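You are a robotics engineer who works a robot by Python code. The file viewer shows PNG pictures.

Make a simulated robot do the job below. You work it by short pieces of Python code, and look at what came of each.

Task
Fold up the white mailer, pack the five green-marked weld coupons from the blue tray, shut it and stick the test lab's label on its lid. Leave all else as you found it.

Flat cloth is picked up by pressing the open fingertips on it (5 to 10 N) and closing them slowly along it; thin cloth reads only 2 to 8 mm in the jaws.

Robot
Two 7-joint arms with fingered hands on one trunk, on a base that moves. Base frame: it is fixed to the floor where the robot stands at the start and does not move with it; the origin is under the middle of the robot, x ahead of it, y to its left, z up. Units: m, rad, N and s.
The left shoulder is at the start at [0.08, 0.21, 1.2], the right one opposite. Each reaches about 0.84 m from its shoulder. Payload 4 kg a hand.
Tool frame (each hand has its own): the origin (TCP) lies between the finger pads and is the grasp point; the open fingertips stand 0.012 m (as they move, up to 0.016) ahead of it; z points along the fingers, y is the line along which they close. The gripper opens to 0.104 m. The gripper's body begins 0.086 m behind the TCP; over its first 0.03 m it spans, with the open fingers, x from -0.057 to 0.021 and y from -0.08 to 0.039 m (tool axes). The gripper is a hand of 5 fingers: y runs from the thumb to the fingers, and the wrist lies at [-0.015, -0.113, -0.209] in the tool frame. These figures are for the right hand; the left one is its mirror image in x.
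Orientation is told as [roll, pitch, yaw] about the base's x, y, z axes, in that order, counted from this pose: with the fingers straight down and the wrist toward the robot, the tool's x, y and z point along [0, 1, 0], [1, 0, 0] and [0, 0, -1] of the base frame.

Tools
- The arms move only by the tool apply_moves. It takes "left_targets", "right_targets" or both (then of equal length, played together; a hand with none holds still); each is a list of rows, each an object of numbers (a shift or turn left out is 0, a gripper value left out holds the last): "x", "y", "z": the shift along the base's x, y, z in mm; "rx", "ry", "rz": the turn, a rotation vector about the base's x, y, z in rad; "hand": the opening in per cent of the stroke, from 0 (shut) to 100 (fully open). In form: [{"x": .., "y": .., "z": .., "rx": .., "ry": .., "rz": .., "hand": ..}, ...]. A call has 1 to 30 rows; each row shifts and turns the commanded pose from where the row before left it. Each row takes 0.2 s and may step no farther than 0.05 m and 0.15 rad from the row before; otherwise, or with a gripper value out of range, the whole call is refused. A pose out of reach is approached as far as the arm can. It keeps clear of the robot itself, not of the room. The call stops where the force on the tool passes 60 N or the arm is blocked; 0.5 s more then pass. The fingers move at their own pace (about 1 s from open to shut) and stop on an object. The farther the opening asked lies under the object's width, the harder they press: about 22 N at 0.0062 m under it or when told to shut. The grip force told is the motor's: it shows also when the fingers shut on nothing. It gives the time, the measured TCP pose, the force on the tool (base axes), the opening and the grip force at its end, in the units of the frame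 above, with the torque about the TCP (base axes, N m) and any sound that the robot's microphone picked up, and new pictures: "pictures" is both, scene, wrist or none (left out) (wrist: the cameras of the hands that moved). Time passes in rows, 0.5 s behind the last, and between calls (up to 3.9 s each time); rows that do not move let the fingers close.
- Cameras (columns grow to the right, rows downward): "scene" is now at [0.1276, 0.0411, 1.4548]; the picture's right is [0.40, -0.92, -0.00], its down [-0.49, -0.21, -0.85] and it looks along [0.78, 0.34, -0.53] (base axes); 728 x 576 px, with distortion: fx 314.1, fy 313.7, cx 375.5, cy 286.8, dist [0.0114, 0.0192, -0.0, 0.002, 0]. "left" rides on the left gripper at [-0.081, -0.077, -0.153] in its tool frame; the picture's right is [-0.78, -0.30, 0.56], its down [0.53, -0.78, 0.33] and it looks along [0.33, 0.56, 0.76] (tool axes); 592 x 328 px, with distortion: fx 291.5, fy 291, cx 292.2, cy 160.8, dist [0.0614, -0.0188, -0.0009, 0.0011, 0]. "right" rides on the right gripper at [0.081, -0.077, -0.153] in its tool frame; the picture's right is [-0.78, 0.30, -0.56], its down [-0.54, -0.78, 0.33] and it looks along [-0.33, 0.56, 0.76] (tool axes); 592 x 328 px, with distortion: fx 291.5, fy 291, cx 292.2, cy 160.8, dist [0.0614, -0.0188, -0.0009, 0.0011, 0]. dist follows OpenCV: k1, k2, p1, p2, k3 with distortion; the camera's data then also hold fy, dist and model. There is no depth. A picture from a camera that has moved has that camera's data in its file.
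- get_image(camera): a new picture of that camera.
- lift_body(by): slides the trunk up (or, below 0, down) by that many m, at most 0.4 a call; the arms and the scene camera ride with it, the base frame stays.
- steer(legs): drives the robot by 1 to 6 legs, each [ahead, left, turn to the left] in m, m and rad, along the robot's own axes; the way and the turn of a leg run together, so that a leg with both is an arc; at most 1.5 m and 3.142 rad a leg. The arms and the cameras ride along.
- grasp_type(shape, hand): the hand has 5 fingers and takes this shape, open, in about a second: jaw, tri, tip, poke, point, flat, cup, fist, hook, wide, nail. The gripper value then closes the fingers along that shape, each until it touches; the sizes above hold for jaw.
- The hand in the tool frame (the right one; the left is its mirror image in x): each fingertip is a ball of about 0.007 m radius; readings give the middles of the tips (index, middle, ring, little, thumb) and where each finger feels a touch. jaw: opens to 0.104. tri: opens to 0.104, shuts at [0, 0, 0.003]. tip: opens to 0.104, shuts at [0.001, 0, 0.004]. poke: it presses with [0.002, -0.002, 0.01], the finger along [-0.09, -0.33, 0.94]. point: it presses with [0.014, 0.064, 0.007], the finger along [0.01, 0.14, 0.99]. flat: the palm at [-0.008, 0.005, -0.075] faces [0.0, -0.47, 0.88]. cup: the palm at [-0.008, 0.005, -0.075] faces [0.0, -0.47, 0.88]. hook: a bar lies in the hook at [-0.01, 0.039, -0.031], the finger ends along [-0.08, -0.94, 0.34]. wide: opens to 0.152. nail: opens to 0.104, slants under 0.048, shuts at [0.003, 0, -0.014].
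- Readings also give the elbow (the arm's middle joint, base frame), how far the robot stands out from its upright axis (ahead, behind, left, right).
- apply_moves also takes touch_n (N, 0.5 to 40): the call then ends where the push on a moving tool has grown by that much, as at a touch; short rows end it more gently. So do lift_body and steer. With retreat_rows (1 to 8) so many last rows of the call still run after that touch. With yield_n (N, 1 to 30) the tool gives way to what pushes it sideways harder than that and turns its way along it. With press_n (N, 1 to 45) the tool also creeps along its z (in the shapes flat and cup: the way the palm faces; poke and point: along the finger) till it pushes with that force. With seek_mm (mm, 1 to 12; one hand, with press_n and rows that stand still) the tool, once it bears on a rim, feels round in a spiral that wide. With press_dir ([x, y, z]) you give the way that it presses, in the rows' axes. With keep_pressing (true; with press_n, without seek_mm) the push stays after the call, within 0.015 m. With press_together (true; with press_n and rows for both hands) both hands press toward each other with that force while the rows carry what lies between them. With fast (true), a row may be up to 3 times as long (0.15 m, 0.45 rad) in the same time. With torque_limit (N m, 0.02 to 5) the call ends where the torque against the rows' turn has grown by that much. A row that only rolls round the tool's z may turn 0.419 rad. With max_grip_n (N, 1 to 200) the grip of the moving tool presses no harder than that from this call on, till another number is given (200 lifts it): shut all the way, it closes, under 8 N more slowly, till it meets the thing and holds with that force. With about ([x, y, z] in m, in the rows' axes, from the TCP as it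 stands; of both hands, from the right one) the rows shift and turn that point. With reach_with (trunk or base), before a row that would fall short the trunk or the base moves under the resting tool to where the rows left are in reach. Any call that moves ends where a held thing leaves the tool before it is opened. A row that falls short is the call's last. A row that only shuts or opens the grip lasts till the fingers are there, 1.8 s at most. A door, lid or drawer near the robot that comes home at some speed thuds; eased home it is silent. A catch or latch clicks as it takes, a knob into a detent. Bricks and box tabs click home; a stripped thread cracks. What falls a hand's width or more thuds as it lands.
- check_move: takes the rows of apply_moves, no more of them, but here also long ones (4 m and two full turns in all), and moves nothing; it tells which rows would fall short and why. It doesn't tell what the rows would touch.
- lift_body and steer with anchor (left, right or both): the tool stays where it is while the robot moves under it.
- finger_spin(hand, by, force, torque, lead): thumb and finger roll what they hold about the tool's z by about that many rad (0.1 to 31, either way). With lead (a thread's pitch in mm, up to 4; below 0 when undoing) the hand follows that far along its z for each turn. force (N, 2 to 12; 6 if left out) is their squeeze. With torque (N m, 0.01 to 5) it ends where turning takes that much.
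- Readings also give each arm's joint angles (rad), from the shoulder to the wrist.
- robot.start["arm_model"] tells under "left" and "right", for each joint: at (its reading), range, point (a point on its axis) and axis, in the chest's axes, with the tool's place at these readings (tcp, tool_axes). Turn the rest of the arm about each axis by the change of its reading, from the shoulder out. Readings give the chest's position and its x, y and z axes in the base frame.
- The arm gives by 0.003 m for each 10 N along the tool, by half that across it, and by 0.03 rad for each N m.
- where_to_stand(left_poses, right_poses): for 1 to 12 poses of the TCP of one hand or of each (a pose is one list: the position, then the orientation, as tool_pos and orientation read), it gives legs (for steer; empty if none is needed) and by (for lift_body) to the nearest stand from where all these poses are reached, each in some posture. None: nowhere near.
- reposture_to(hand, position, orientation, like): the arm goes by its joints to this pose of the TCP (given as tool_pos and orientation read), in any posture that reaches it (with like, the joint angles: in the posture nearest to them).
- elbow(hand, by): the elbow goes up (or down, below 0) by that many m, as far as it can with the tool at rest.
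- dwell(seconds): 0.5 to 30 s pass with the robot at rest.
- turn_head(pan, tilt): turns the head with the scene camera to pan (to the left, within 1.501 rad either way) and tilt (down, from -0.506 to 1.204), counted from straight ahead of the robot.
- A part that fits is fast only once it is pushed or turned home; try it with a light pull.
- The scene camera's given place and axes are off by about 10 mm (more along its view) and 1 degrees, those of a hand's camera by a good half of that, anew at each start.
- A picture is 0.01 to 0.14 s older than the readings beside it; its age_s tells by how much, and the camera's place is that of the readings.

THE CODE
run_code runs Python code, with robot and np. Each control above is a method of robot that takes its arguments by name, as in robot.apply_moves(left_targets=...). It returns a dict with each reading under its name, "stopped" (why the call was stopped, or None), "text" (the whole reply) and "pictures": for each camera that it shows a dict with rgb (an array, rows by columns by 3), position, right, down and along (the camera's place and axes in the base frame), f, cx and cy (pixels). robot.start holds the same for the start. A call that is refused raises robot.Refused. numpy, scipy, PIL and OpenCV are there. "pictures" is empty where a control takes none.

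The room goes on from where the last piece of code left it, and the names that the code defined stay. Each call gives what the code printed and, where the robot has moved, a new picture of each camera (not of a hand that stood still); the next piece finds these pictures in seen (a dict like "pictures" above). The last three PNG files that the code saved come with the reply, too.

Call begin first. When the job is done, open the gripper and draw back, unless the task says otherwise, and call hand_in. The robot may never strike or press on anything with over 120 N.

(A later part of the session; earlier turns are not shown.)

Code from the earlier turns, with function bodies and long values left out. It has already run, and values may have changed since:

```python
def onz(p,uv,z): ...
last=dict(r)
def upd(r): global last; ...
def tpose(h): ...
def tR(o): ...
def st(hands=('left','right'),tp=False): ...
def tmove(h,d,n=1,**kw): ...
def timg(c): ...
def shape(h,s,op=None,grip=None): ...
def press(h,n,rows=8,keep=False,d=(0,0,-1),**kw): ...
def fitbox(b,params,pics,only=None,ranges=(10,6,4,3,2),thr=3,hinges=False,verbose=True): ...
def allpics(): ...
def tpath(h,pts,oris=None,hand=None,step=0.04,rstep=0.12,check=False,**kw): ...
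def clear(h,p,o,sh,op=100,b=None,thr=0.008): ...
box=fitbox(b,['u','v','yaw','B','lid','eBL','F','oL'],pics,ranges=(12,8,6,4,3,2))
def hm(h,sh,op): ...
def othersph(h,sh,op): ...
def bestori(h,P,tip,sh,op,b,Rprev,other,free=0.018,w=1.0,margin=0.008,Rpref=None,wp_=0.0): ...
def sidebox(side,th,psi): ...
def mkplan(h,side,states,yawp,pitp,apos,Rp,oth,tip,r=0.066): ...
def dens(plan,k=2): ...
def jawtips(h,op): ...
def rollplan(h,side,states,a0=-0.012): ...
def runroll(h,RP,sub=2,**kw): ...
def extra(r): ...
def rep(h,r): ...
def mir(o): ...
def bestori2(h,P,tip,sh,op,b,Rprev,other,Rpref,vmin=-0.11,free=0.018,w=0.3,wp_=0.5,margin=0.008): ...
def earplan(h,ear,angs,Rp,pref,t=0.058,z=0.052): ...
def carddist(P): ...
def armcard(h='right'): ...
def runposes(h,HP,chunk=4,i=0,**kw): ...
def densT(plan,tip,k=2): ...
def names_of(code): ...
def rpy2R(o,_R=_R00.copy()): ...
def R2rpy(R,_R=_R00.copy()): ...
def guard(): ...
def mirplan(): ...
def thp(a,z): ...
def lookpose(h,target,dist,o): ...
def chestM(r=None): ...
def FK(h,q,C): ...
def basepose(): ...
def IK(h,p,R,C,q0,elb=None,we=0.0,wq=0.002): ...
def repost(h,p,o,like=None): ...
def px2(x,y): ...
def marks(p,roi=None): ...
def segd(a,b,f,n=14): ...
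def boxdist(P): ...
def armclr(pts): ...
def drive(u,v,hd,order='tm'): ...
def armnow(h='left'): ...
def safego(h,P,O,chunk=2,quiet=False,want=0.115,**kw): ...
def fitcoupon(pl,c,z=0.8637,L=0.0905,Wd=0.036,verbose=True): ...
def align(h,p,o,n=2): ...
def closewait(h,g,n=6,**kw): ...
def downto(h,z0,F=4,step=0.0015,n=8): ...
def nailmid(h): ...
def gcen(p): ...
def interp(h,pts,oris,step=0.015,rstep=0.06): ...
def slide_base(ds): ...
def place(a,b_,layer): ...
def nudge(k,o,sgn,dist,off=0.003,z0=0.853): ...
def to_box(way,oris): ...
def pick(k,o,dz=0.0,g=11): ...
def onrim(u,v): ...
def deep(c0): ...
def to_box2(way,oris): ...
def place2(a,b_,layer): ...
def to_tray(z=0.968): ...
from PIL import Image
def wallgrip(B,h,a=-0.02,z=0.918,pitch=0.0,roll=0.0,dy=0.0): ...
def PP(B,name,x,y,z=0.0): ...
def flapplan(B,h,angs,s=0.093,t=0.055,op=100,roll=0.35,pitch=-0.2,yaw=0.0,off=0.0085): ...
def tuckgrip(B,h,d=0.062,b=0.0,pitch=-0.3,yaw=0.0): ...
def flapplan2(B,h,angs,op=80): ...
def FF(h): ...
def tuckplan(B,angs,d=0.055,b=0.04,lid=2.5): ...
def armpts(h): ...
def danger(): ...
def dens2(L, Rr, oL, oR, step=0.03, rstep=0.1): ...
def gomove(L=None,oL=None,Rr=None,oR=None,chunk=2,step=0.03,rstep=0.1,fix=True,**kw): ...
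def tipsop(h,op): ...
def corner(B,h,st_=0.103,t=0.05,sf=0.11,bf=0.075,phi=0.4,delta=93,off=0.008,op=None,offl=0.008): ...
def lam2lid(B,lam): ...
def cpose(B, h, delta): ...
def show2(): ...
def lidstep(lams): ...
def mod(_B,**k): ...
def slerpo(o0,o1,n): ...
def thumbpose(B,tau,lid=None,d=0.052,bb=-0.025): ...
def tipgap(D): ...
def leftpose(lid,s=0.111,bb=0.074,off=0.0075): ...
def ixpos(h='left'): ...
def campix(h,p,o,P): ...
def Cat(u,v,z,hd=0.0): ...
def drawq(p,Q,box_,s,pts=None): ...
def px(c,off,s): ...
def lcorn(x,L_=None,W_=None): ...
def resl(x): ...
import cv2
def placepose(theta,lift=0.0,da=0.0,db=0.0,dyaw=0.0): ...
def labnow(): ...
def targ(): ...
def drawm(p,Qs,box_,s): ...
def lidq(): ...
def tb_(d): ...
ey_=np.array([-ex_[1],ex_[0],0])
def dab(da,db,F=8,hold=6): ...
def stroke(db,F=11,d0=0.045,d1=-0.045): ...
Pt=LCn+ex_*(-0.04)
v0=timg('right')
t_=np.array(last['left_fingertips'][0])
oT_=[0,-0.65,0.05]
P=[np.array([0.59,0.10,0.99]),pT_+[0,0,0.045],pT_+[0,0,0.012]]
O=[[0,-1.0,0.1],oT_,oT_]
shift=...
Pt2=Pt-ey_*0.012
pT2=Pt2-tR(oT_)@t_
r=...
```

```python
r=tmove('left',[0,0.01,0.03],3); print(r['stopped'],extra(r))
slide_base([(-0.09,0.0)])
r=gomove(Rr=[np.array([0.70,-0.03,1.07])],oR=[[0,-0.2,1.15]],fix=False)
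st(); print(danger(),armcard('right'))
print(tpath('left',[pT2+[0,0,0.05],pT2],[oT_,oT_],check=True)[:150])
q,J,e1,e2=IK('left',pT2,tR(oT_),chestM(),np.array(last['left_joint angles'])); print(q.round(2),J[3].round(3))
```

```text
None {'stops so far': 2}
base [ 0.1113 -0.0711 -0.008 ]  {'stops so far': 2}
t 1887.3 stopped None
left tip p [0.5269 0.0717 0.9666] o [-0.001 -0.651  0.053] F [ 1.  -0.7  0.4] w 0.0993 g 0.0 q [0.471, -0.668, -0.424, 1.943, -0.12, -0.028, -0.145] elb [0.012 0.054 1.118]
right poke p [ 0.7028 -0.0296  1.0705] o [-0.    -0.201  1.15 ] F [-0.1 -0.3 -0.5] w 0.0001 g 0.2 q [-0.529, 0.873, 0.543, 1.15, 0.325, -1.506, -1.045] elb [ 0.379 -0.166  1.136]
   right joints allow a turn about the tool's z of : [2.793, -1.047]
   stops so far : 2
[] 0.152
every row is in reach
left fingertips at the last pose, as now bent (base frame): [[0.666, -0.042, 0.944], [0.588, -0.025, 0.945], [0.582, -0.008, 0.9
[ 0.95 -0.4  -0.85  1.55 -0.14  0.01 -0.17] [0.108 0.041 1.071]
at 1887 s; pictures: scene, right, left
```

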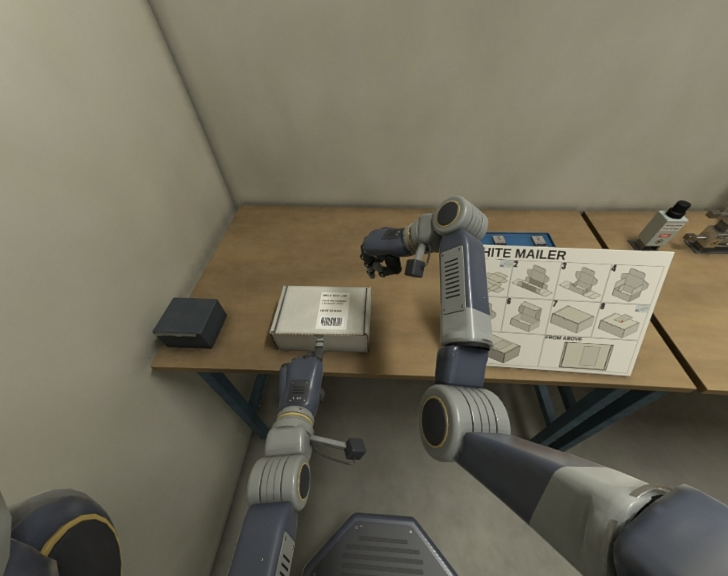

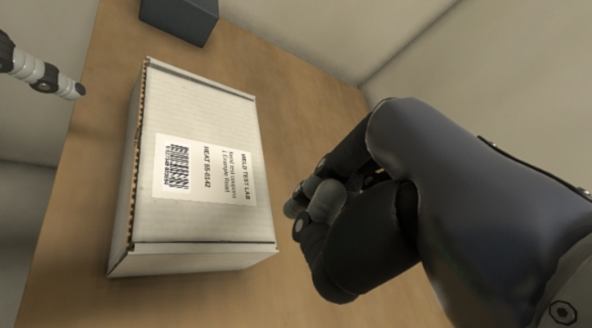

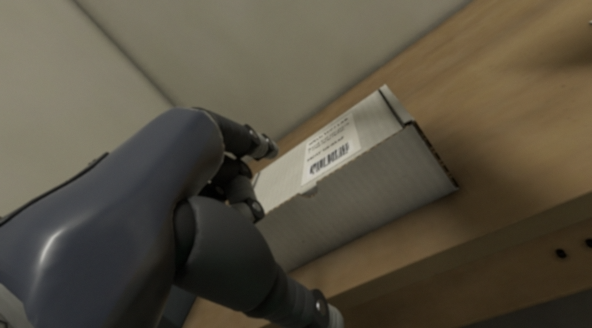

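```python
v0=timg('right')
oT_=[0,-0.65,-0.25]; pT2=Pt2-tR(oT_)@t_
print(clear('left',pT2,oT_,'tip',100,box,thr=0.012))
r=gomove([np.array([0.58,0.08,0.97]),pT2+[0,0,0.045],pT2+[0,0,0.012]],[oT_]*3,step=0.025); print(armpts('left')[3].round(3))
if not r['stopped'] and not danger():
    r=tmove('left',[0,0,-0.016],8,touch_n=1.5); print(r['stopped'],last.get('left_touch'))
    r=press('left',2.5,rows=5); print(ixpos('left'),last.get('left_mean force'))
    for k in range(4):
        r=robot.apply_moves(left_targets=[tb_(ey_*0.0012)]*5+[{}]*2,press_n=2.5,press_dir=[0,0,-1]); upd(r)
        f=np.array(last.get('left_mean force')); print(k,r['stopped'],ixpos('left'),f,round(float(np.hypot(f[0],f[1])/f[2]),2),FF('left').round(1))
    r=tmove('left',[0,0,0.02],5)
    r=gomove([tpose('left')[0]+[-0.02,0.03,0.04],np.array([0.56,0.18,1.03])],[oT_,[0,-0.75,-0.1]])
    v1_=timg('right')
    a=np.hstack([v0['rgb'][20:300,60:300],v1_['rgb'][20:300,60:300]]); Image.fromarray(a).resize((1440,840),Image.LANCZOS).save('r.png')
    print('label shift px',shift((150,130,260,205)),'box corner shift',shift((95,220,155,290)),shift((245,220,295,270)))
```

```text
[('index', 'lid', 2), ('middle', 'F', 10)]
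[0.12  0.207 1.06 ]
None None
[0.6662 0.0593 0.9379] [-0.2, 0.04, 0.37]
0 None [0.6653 0.0666 0.9362] [-0.05 -1.14  3.14] 0.36 [ 0.2 -0.9  4.9]
1 None [0.6638 0.0702 0.9368] [-0.6  -0.89  2.16] 0.5 [-0.5 -1.   2.6]
2 None [0.6658 0.0757 0.937 ] [-0.53 -0.3   1.02] 0.6 [-0.2 -0.1  0.8]
3 None [0.6633 0.0819 0.9366] [-0.47 -1.26  2.93] 0.46 [ 0.8 -1.8  3.4]
label shift px [0.75 1.25] box corner shift [1.43 1.27] [0.92 0.67]
at 1907 s; pictures: scene, left, r.png
```

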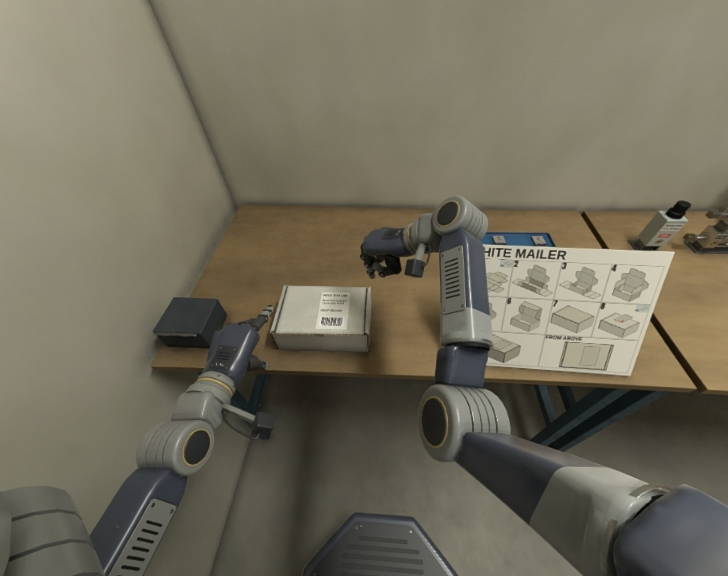

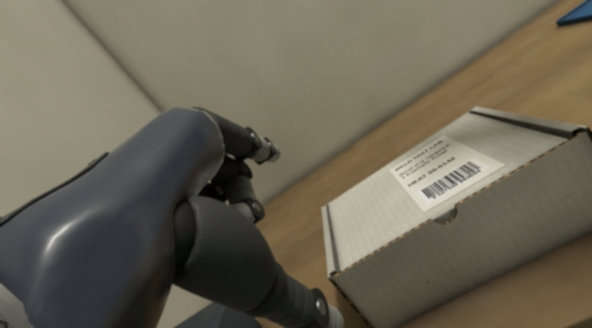

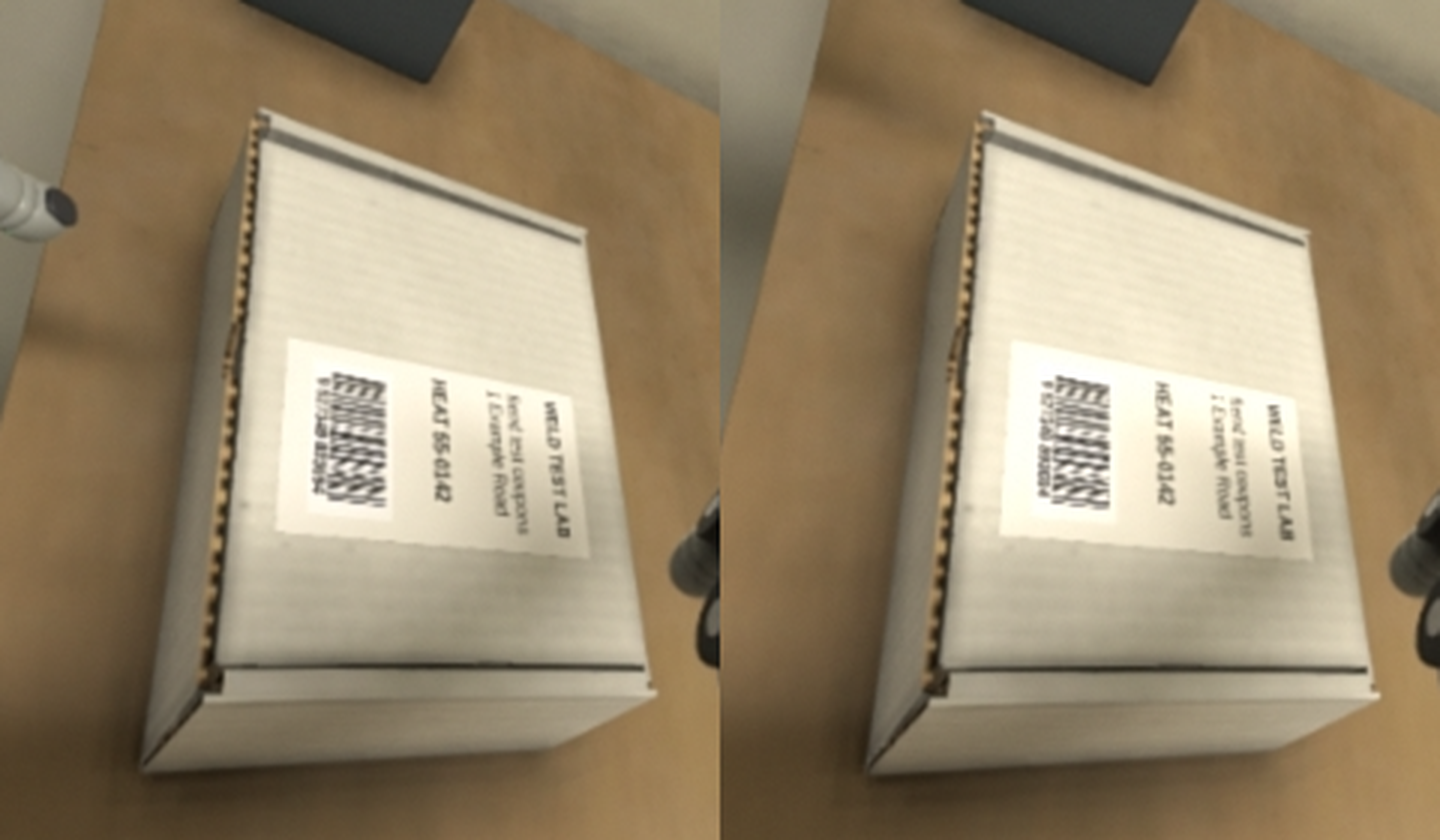

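```python
r=gomove(Rr=[np.array([0.64,-0.07,1.12]),np.array([0.55,-0.13,1.14])],oR=[[0,-0.35,0.9],[0,-0.45,0.55]],fix=False)
r=gomove([np.array([0.54,0.22,1.08])],[[0,-0.65,-0.2]])
shape('left','jaw',100,200); shape('right','jaw',100,200)
r=robot.dwell(seconds=15); upd(r); print(extra(r))
r=robot.turn_head(pan=0.0,tilt=0.8); upd(r)
st(); print(danger(),armcard('right'))
pics=allpics()
b=fitbox(box,['u','v','yaw'],pics,only=['lid','F','oL','oR','sL','sR'])
Image.fromarray(pics[0]['rgb']).crop((100,200,700,420)).resize((1800,660),Image.LANCZOS).save('s.png')
```

```text
{'stops so far': 2}
t 1931.8 stopped None
left jaw p [0.5442 0.2194 1.0792] o [ 0.005 -0.655 -0.195] F [0.2 0.1 0.1] w 0.1027 g 0.1 q [-0.956, -0.969, 1.026, 2.129, 0.967, -0.211, -0.194] elb [0.036 0.337 1.184]
right jaw p [ 0.5503 -0.1291  1.1384] o [-0.002 -0.451  0.543] F [0.8 0.2 0.6] w 0.0981 g 0.1 q [-0.881, 0.155, 0.716, 2.279, 0.293, -1.367, -0.335] elb [ 0.201 -0.249  1.045]
   stops so far : 2
[] 0.269
{'u': 0.708, 'v': 0.0998, 'yaw': 0.0259} n [49, 24, 54] med 0.25
at 1932 s; pictures: scene, right, left, s.png
```

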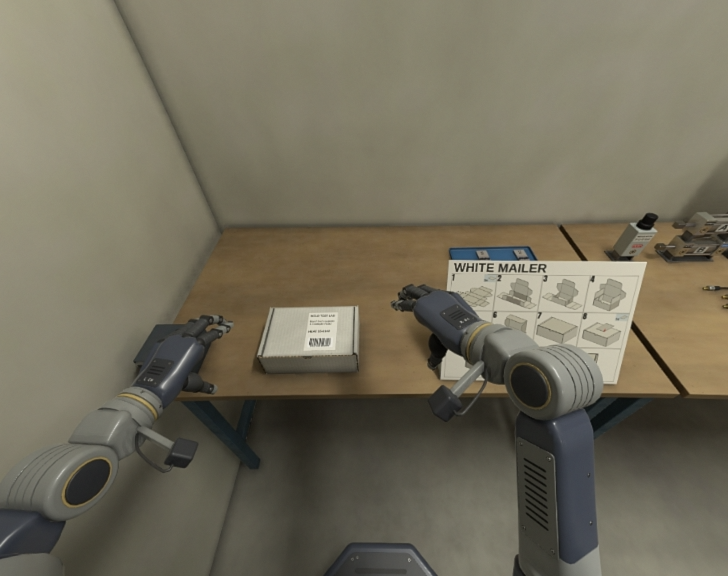

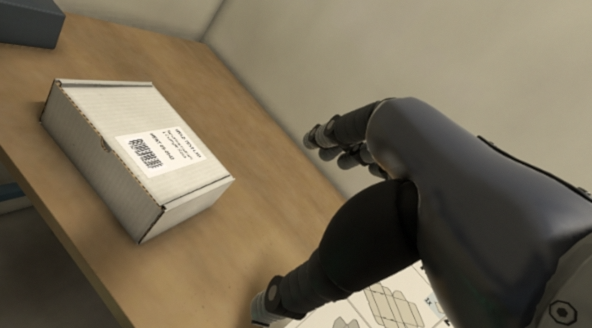

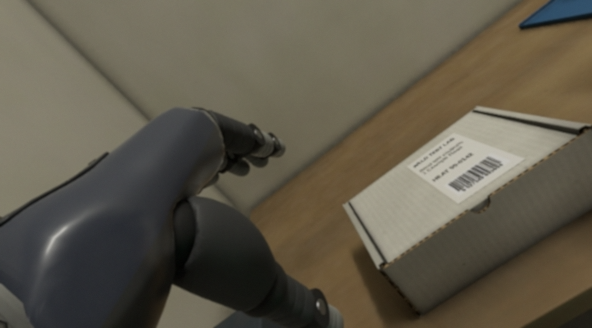

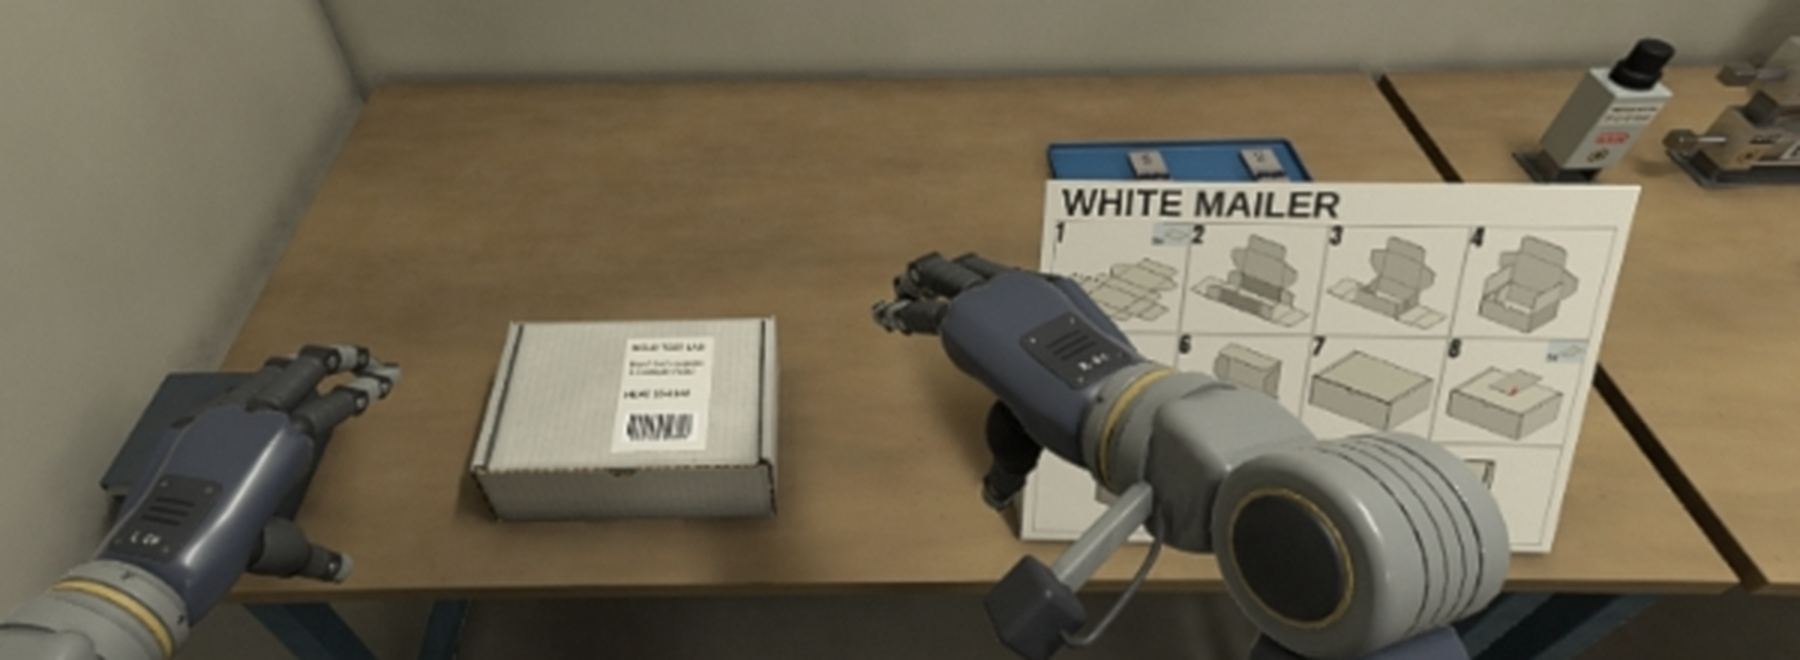

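```python
for c in ((1021,538),(1549,551)): print('card',onz(pics[0],px(c,(100,200),3),0.852).round(3))
slide_base([(-0.10,0.0)])
r=robot.dwell(seconds=2); upd(r); st(); print(extra(r))
sc=timg('scene')
disp=np.array([[0.628,0.388,0.921],[0.735,0.389,0.921],[0.735,0.505,0.921],[0.628,0.505,0.921]])
drawm(sc,[disp,lidq()],(120,230,420,400),4).save('s.png')
```

```text
card [[ 0.616 -0.223  0.852]]
card [[ 0.609 -0.644  0.852]]
base [ 0.0117 -0.07   -0.004 ]  {'stops so far': 2}
t 1935.5 stopped None
left jaw p [0.4421 0.2202 1.079 ] o [ 0.004 -0.654 -0.196] F [ 0.8  0.3 -1. ] w 0.1027 g 0.0 q [-0.956, -0.969, 1.026, 2.129, 0.967, -0.211, -0.194] elb [-0.063  0.335  1.181]
right jaw p [ 0.4505 -0.1299  1.1382] o [-0.002 -0.452  0.545] F [-0.2 -0.9  0.6] w 0.0981 g 0.0 q [-0.881, 0.155, 0.716, 2.279, 0.293, -1.367, -0.335] elb [ 0.096 -0.253  1.041]
   left_mean force : [0.09, 0.27, 0.08]
   right_mean force : [-0.1, -0.04, -0.11]
   stops so far : 2
{'stops so far': 2}
at 1936 s; pictures: scene, right, left, s.png
```

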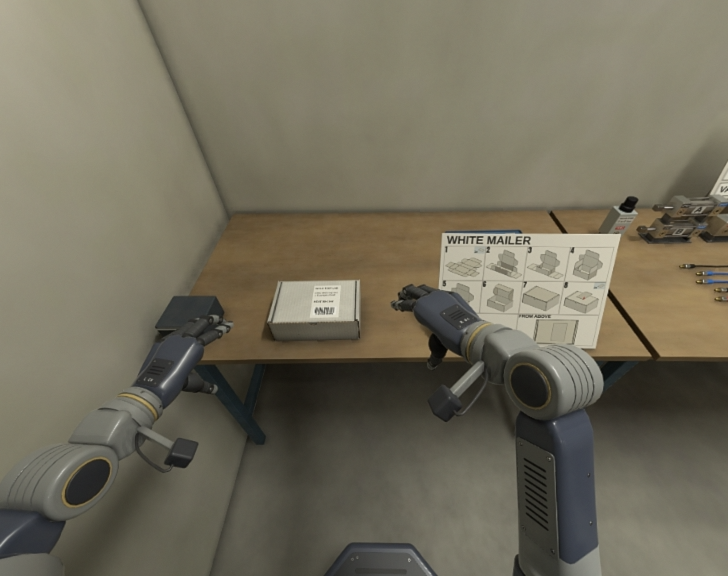

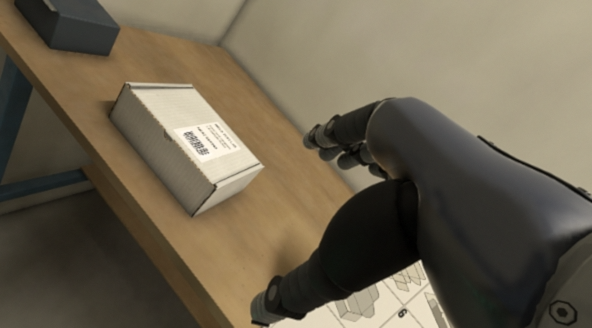

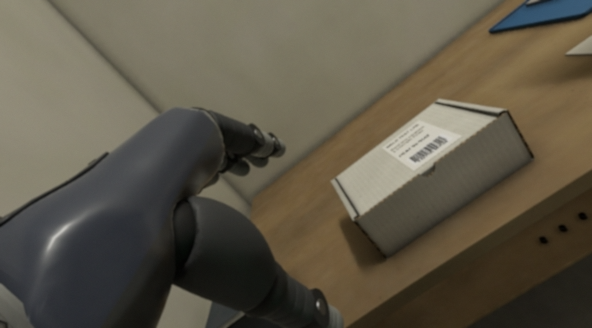

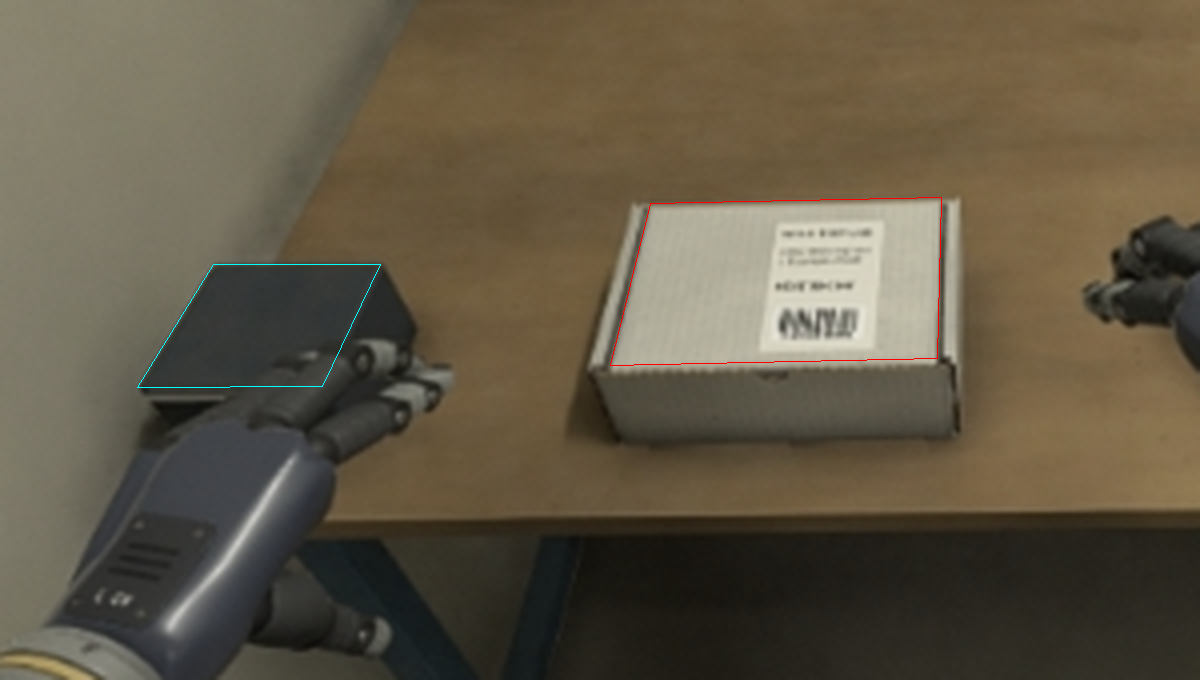

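Request:
hand_in()

```text
Handed in.
```

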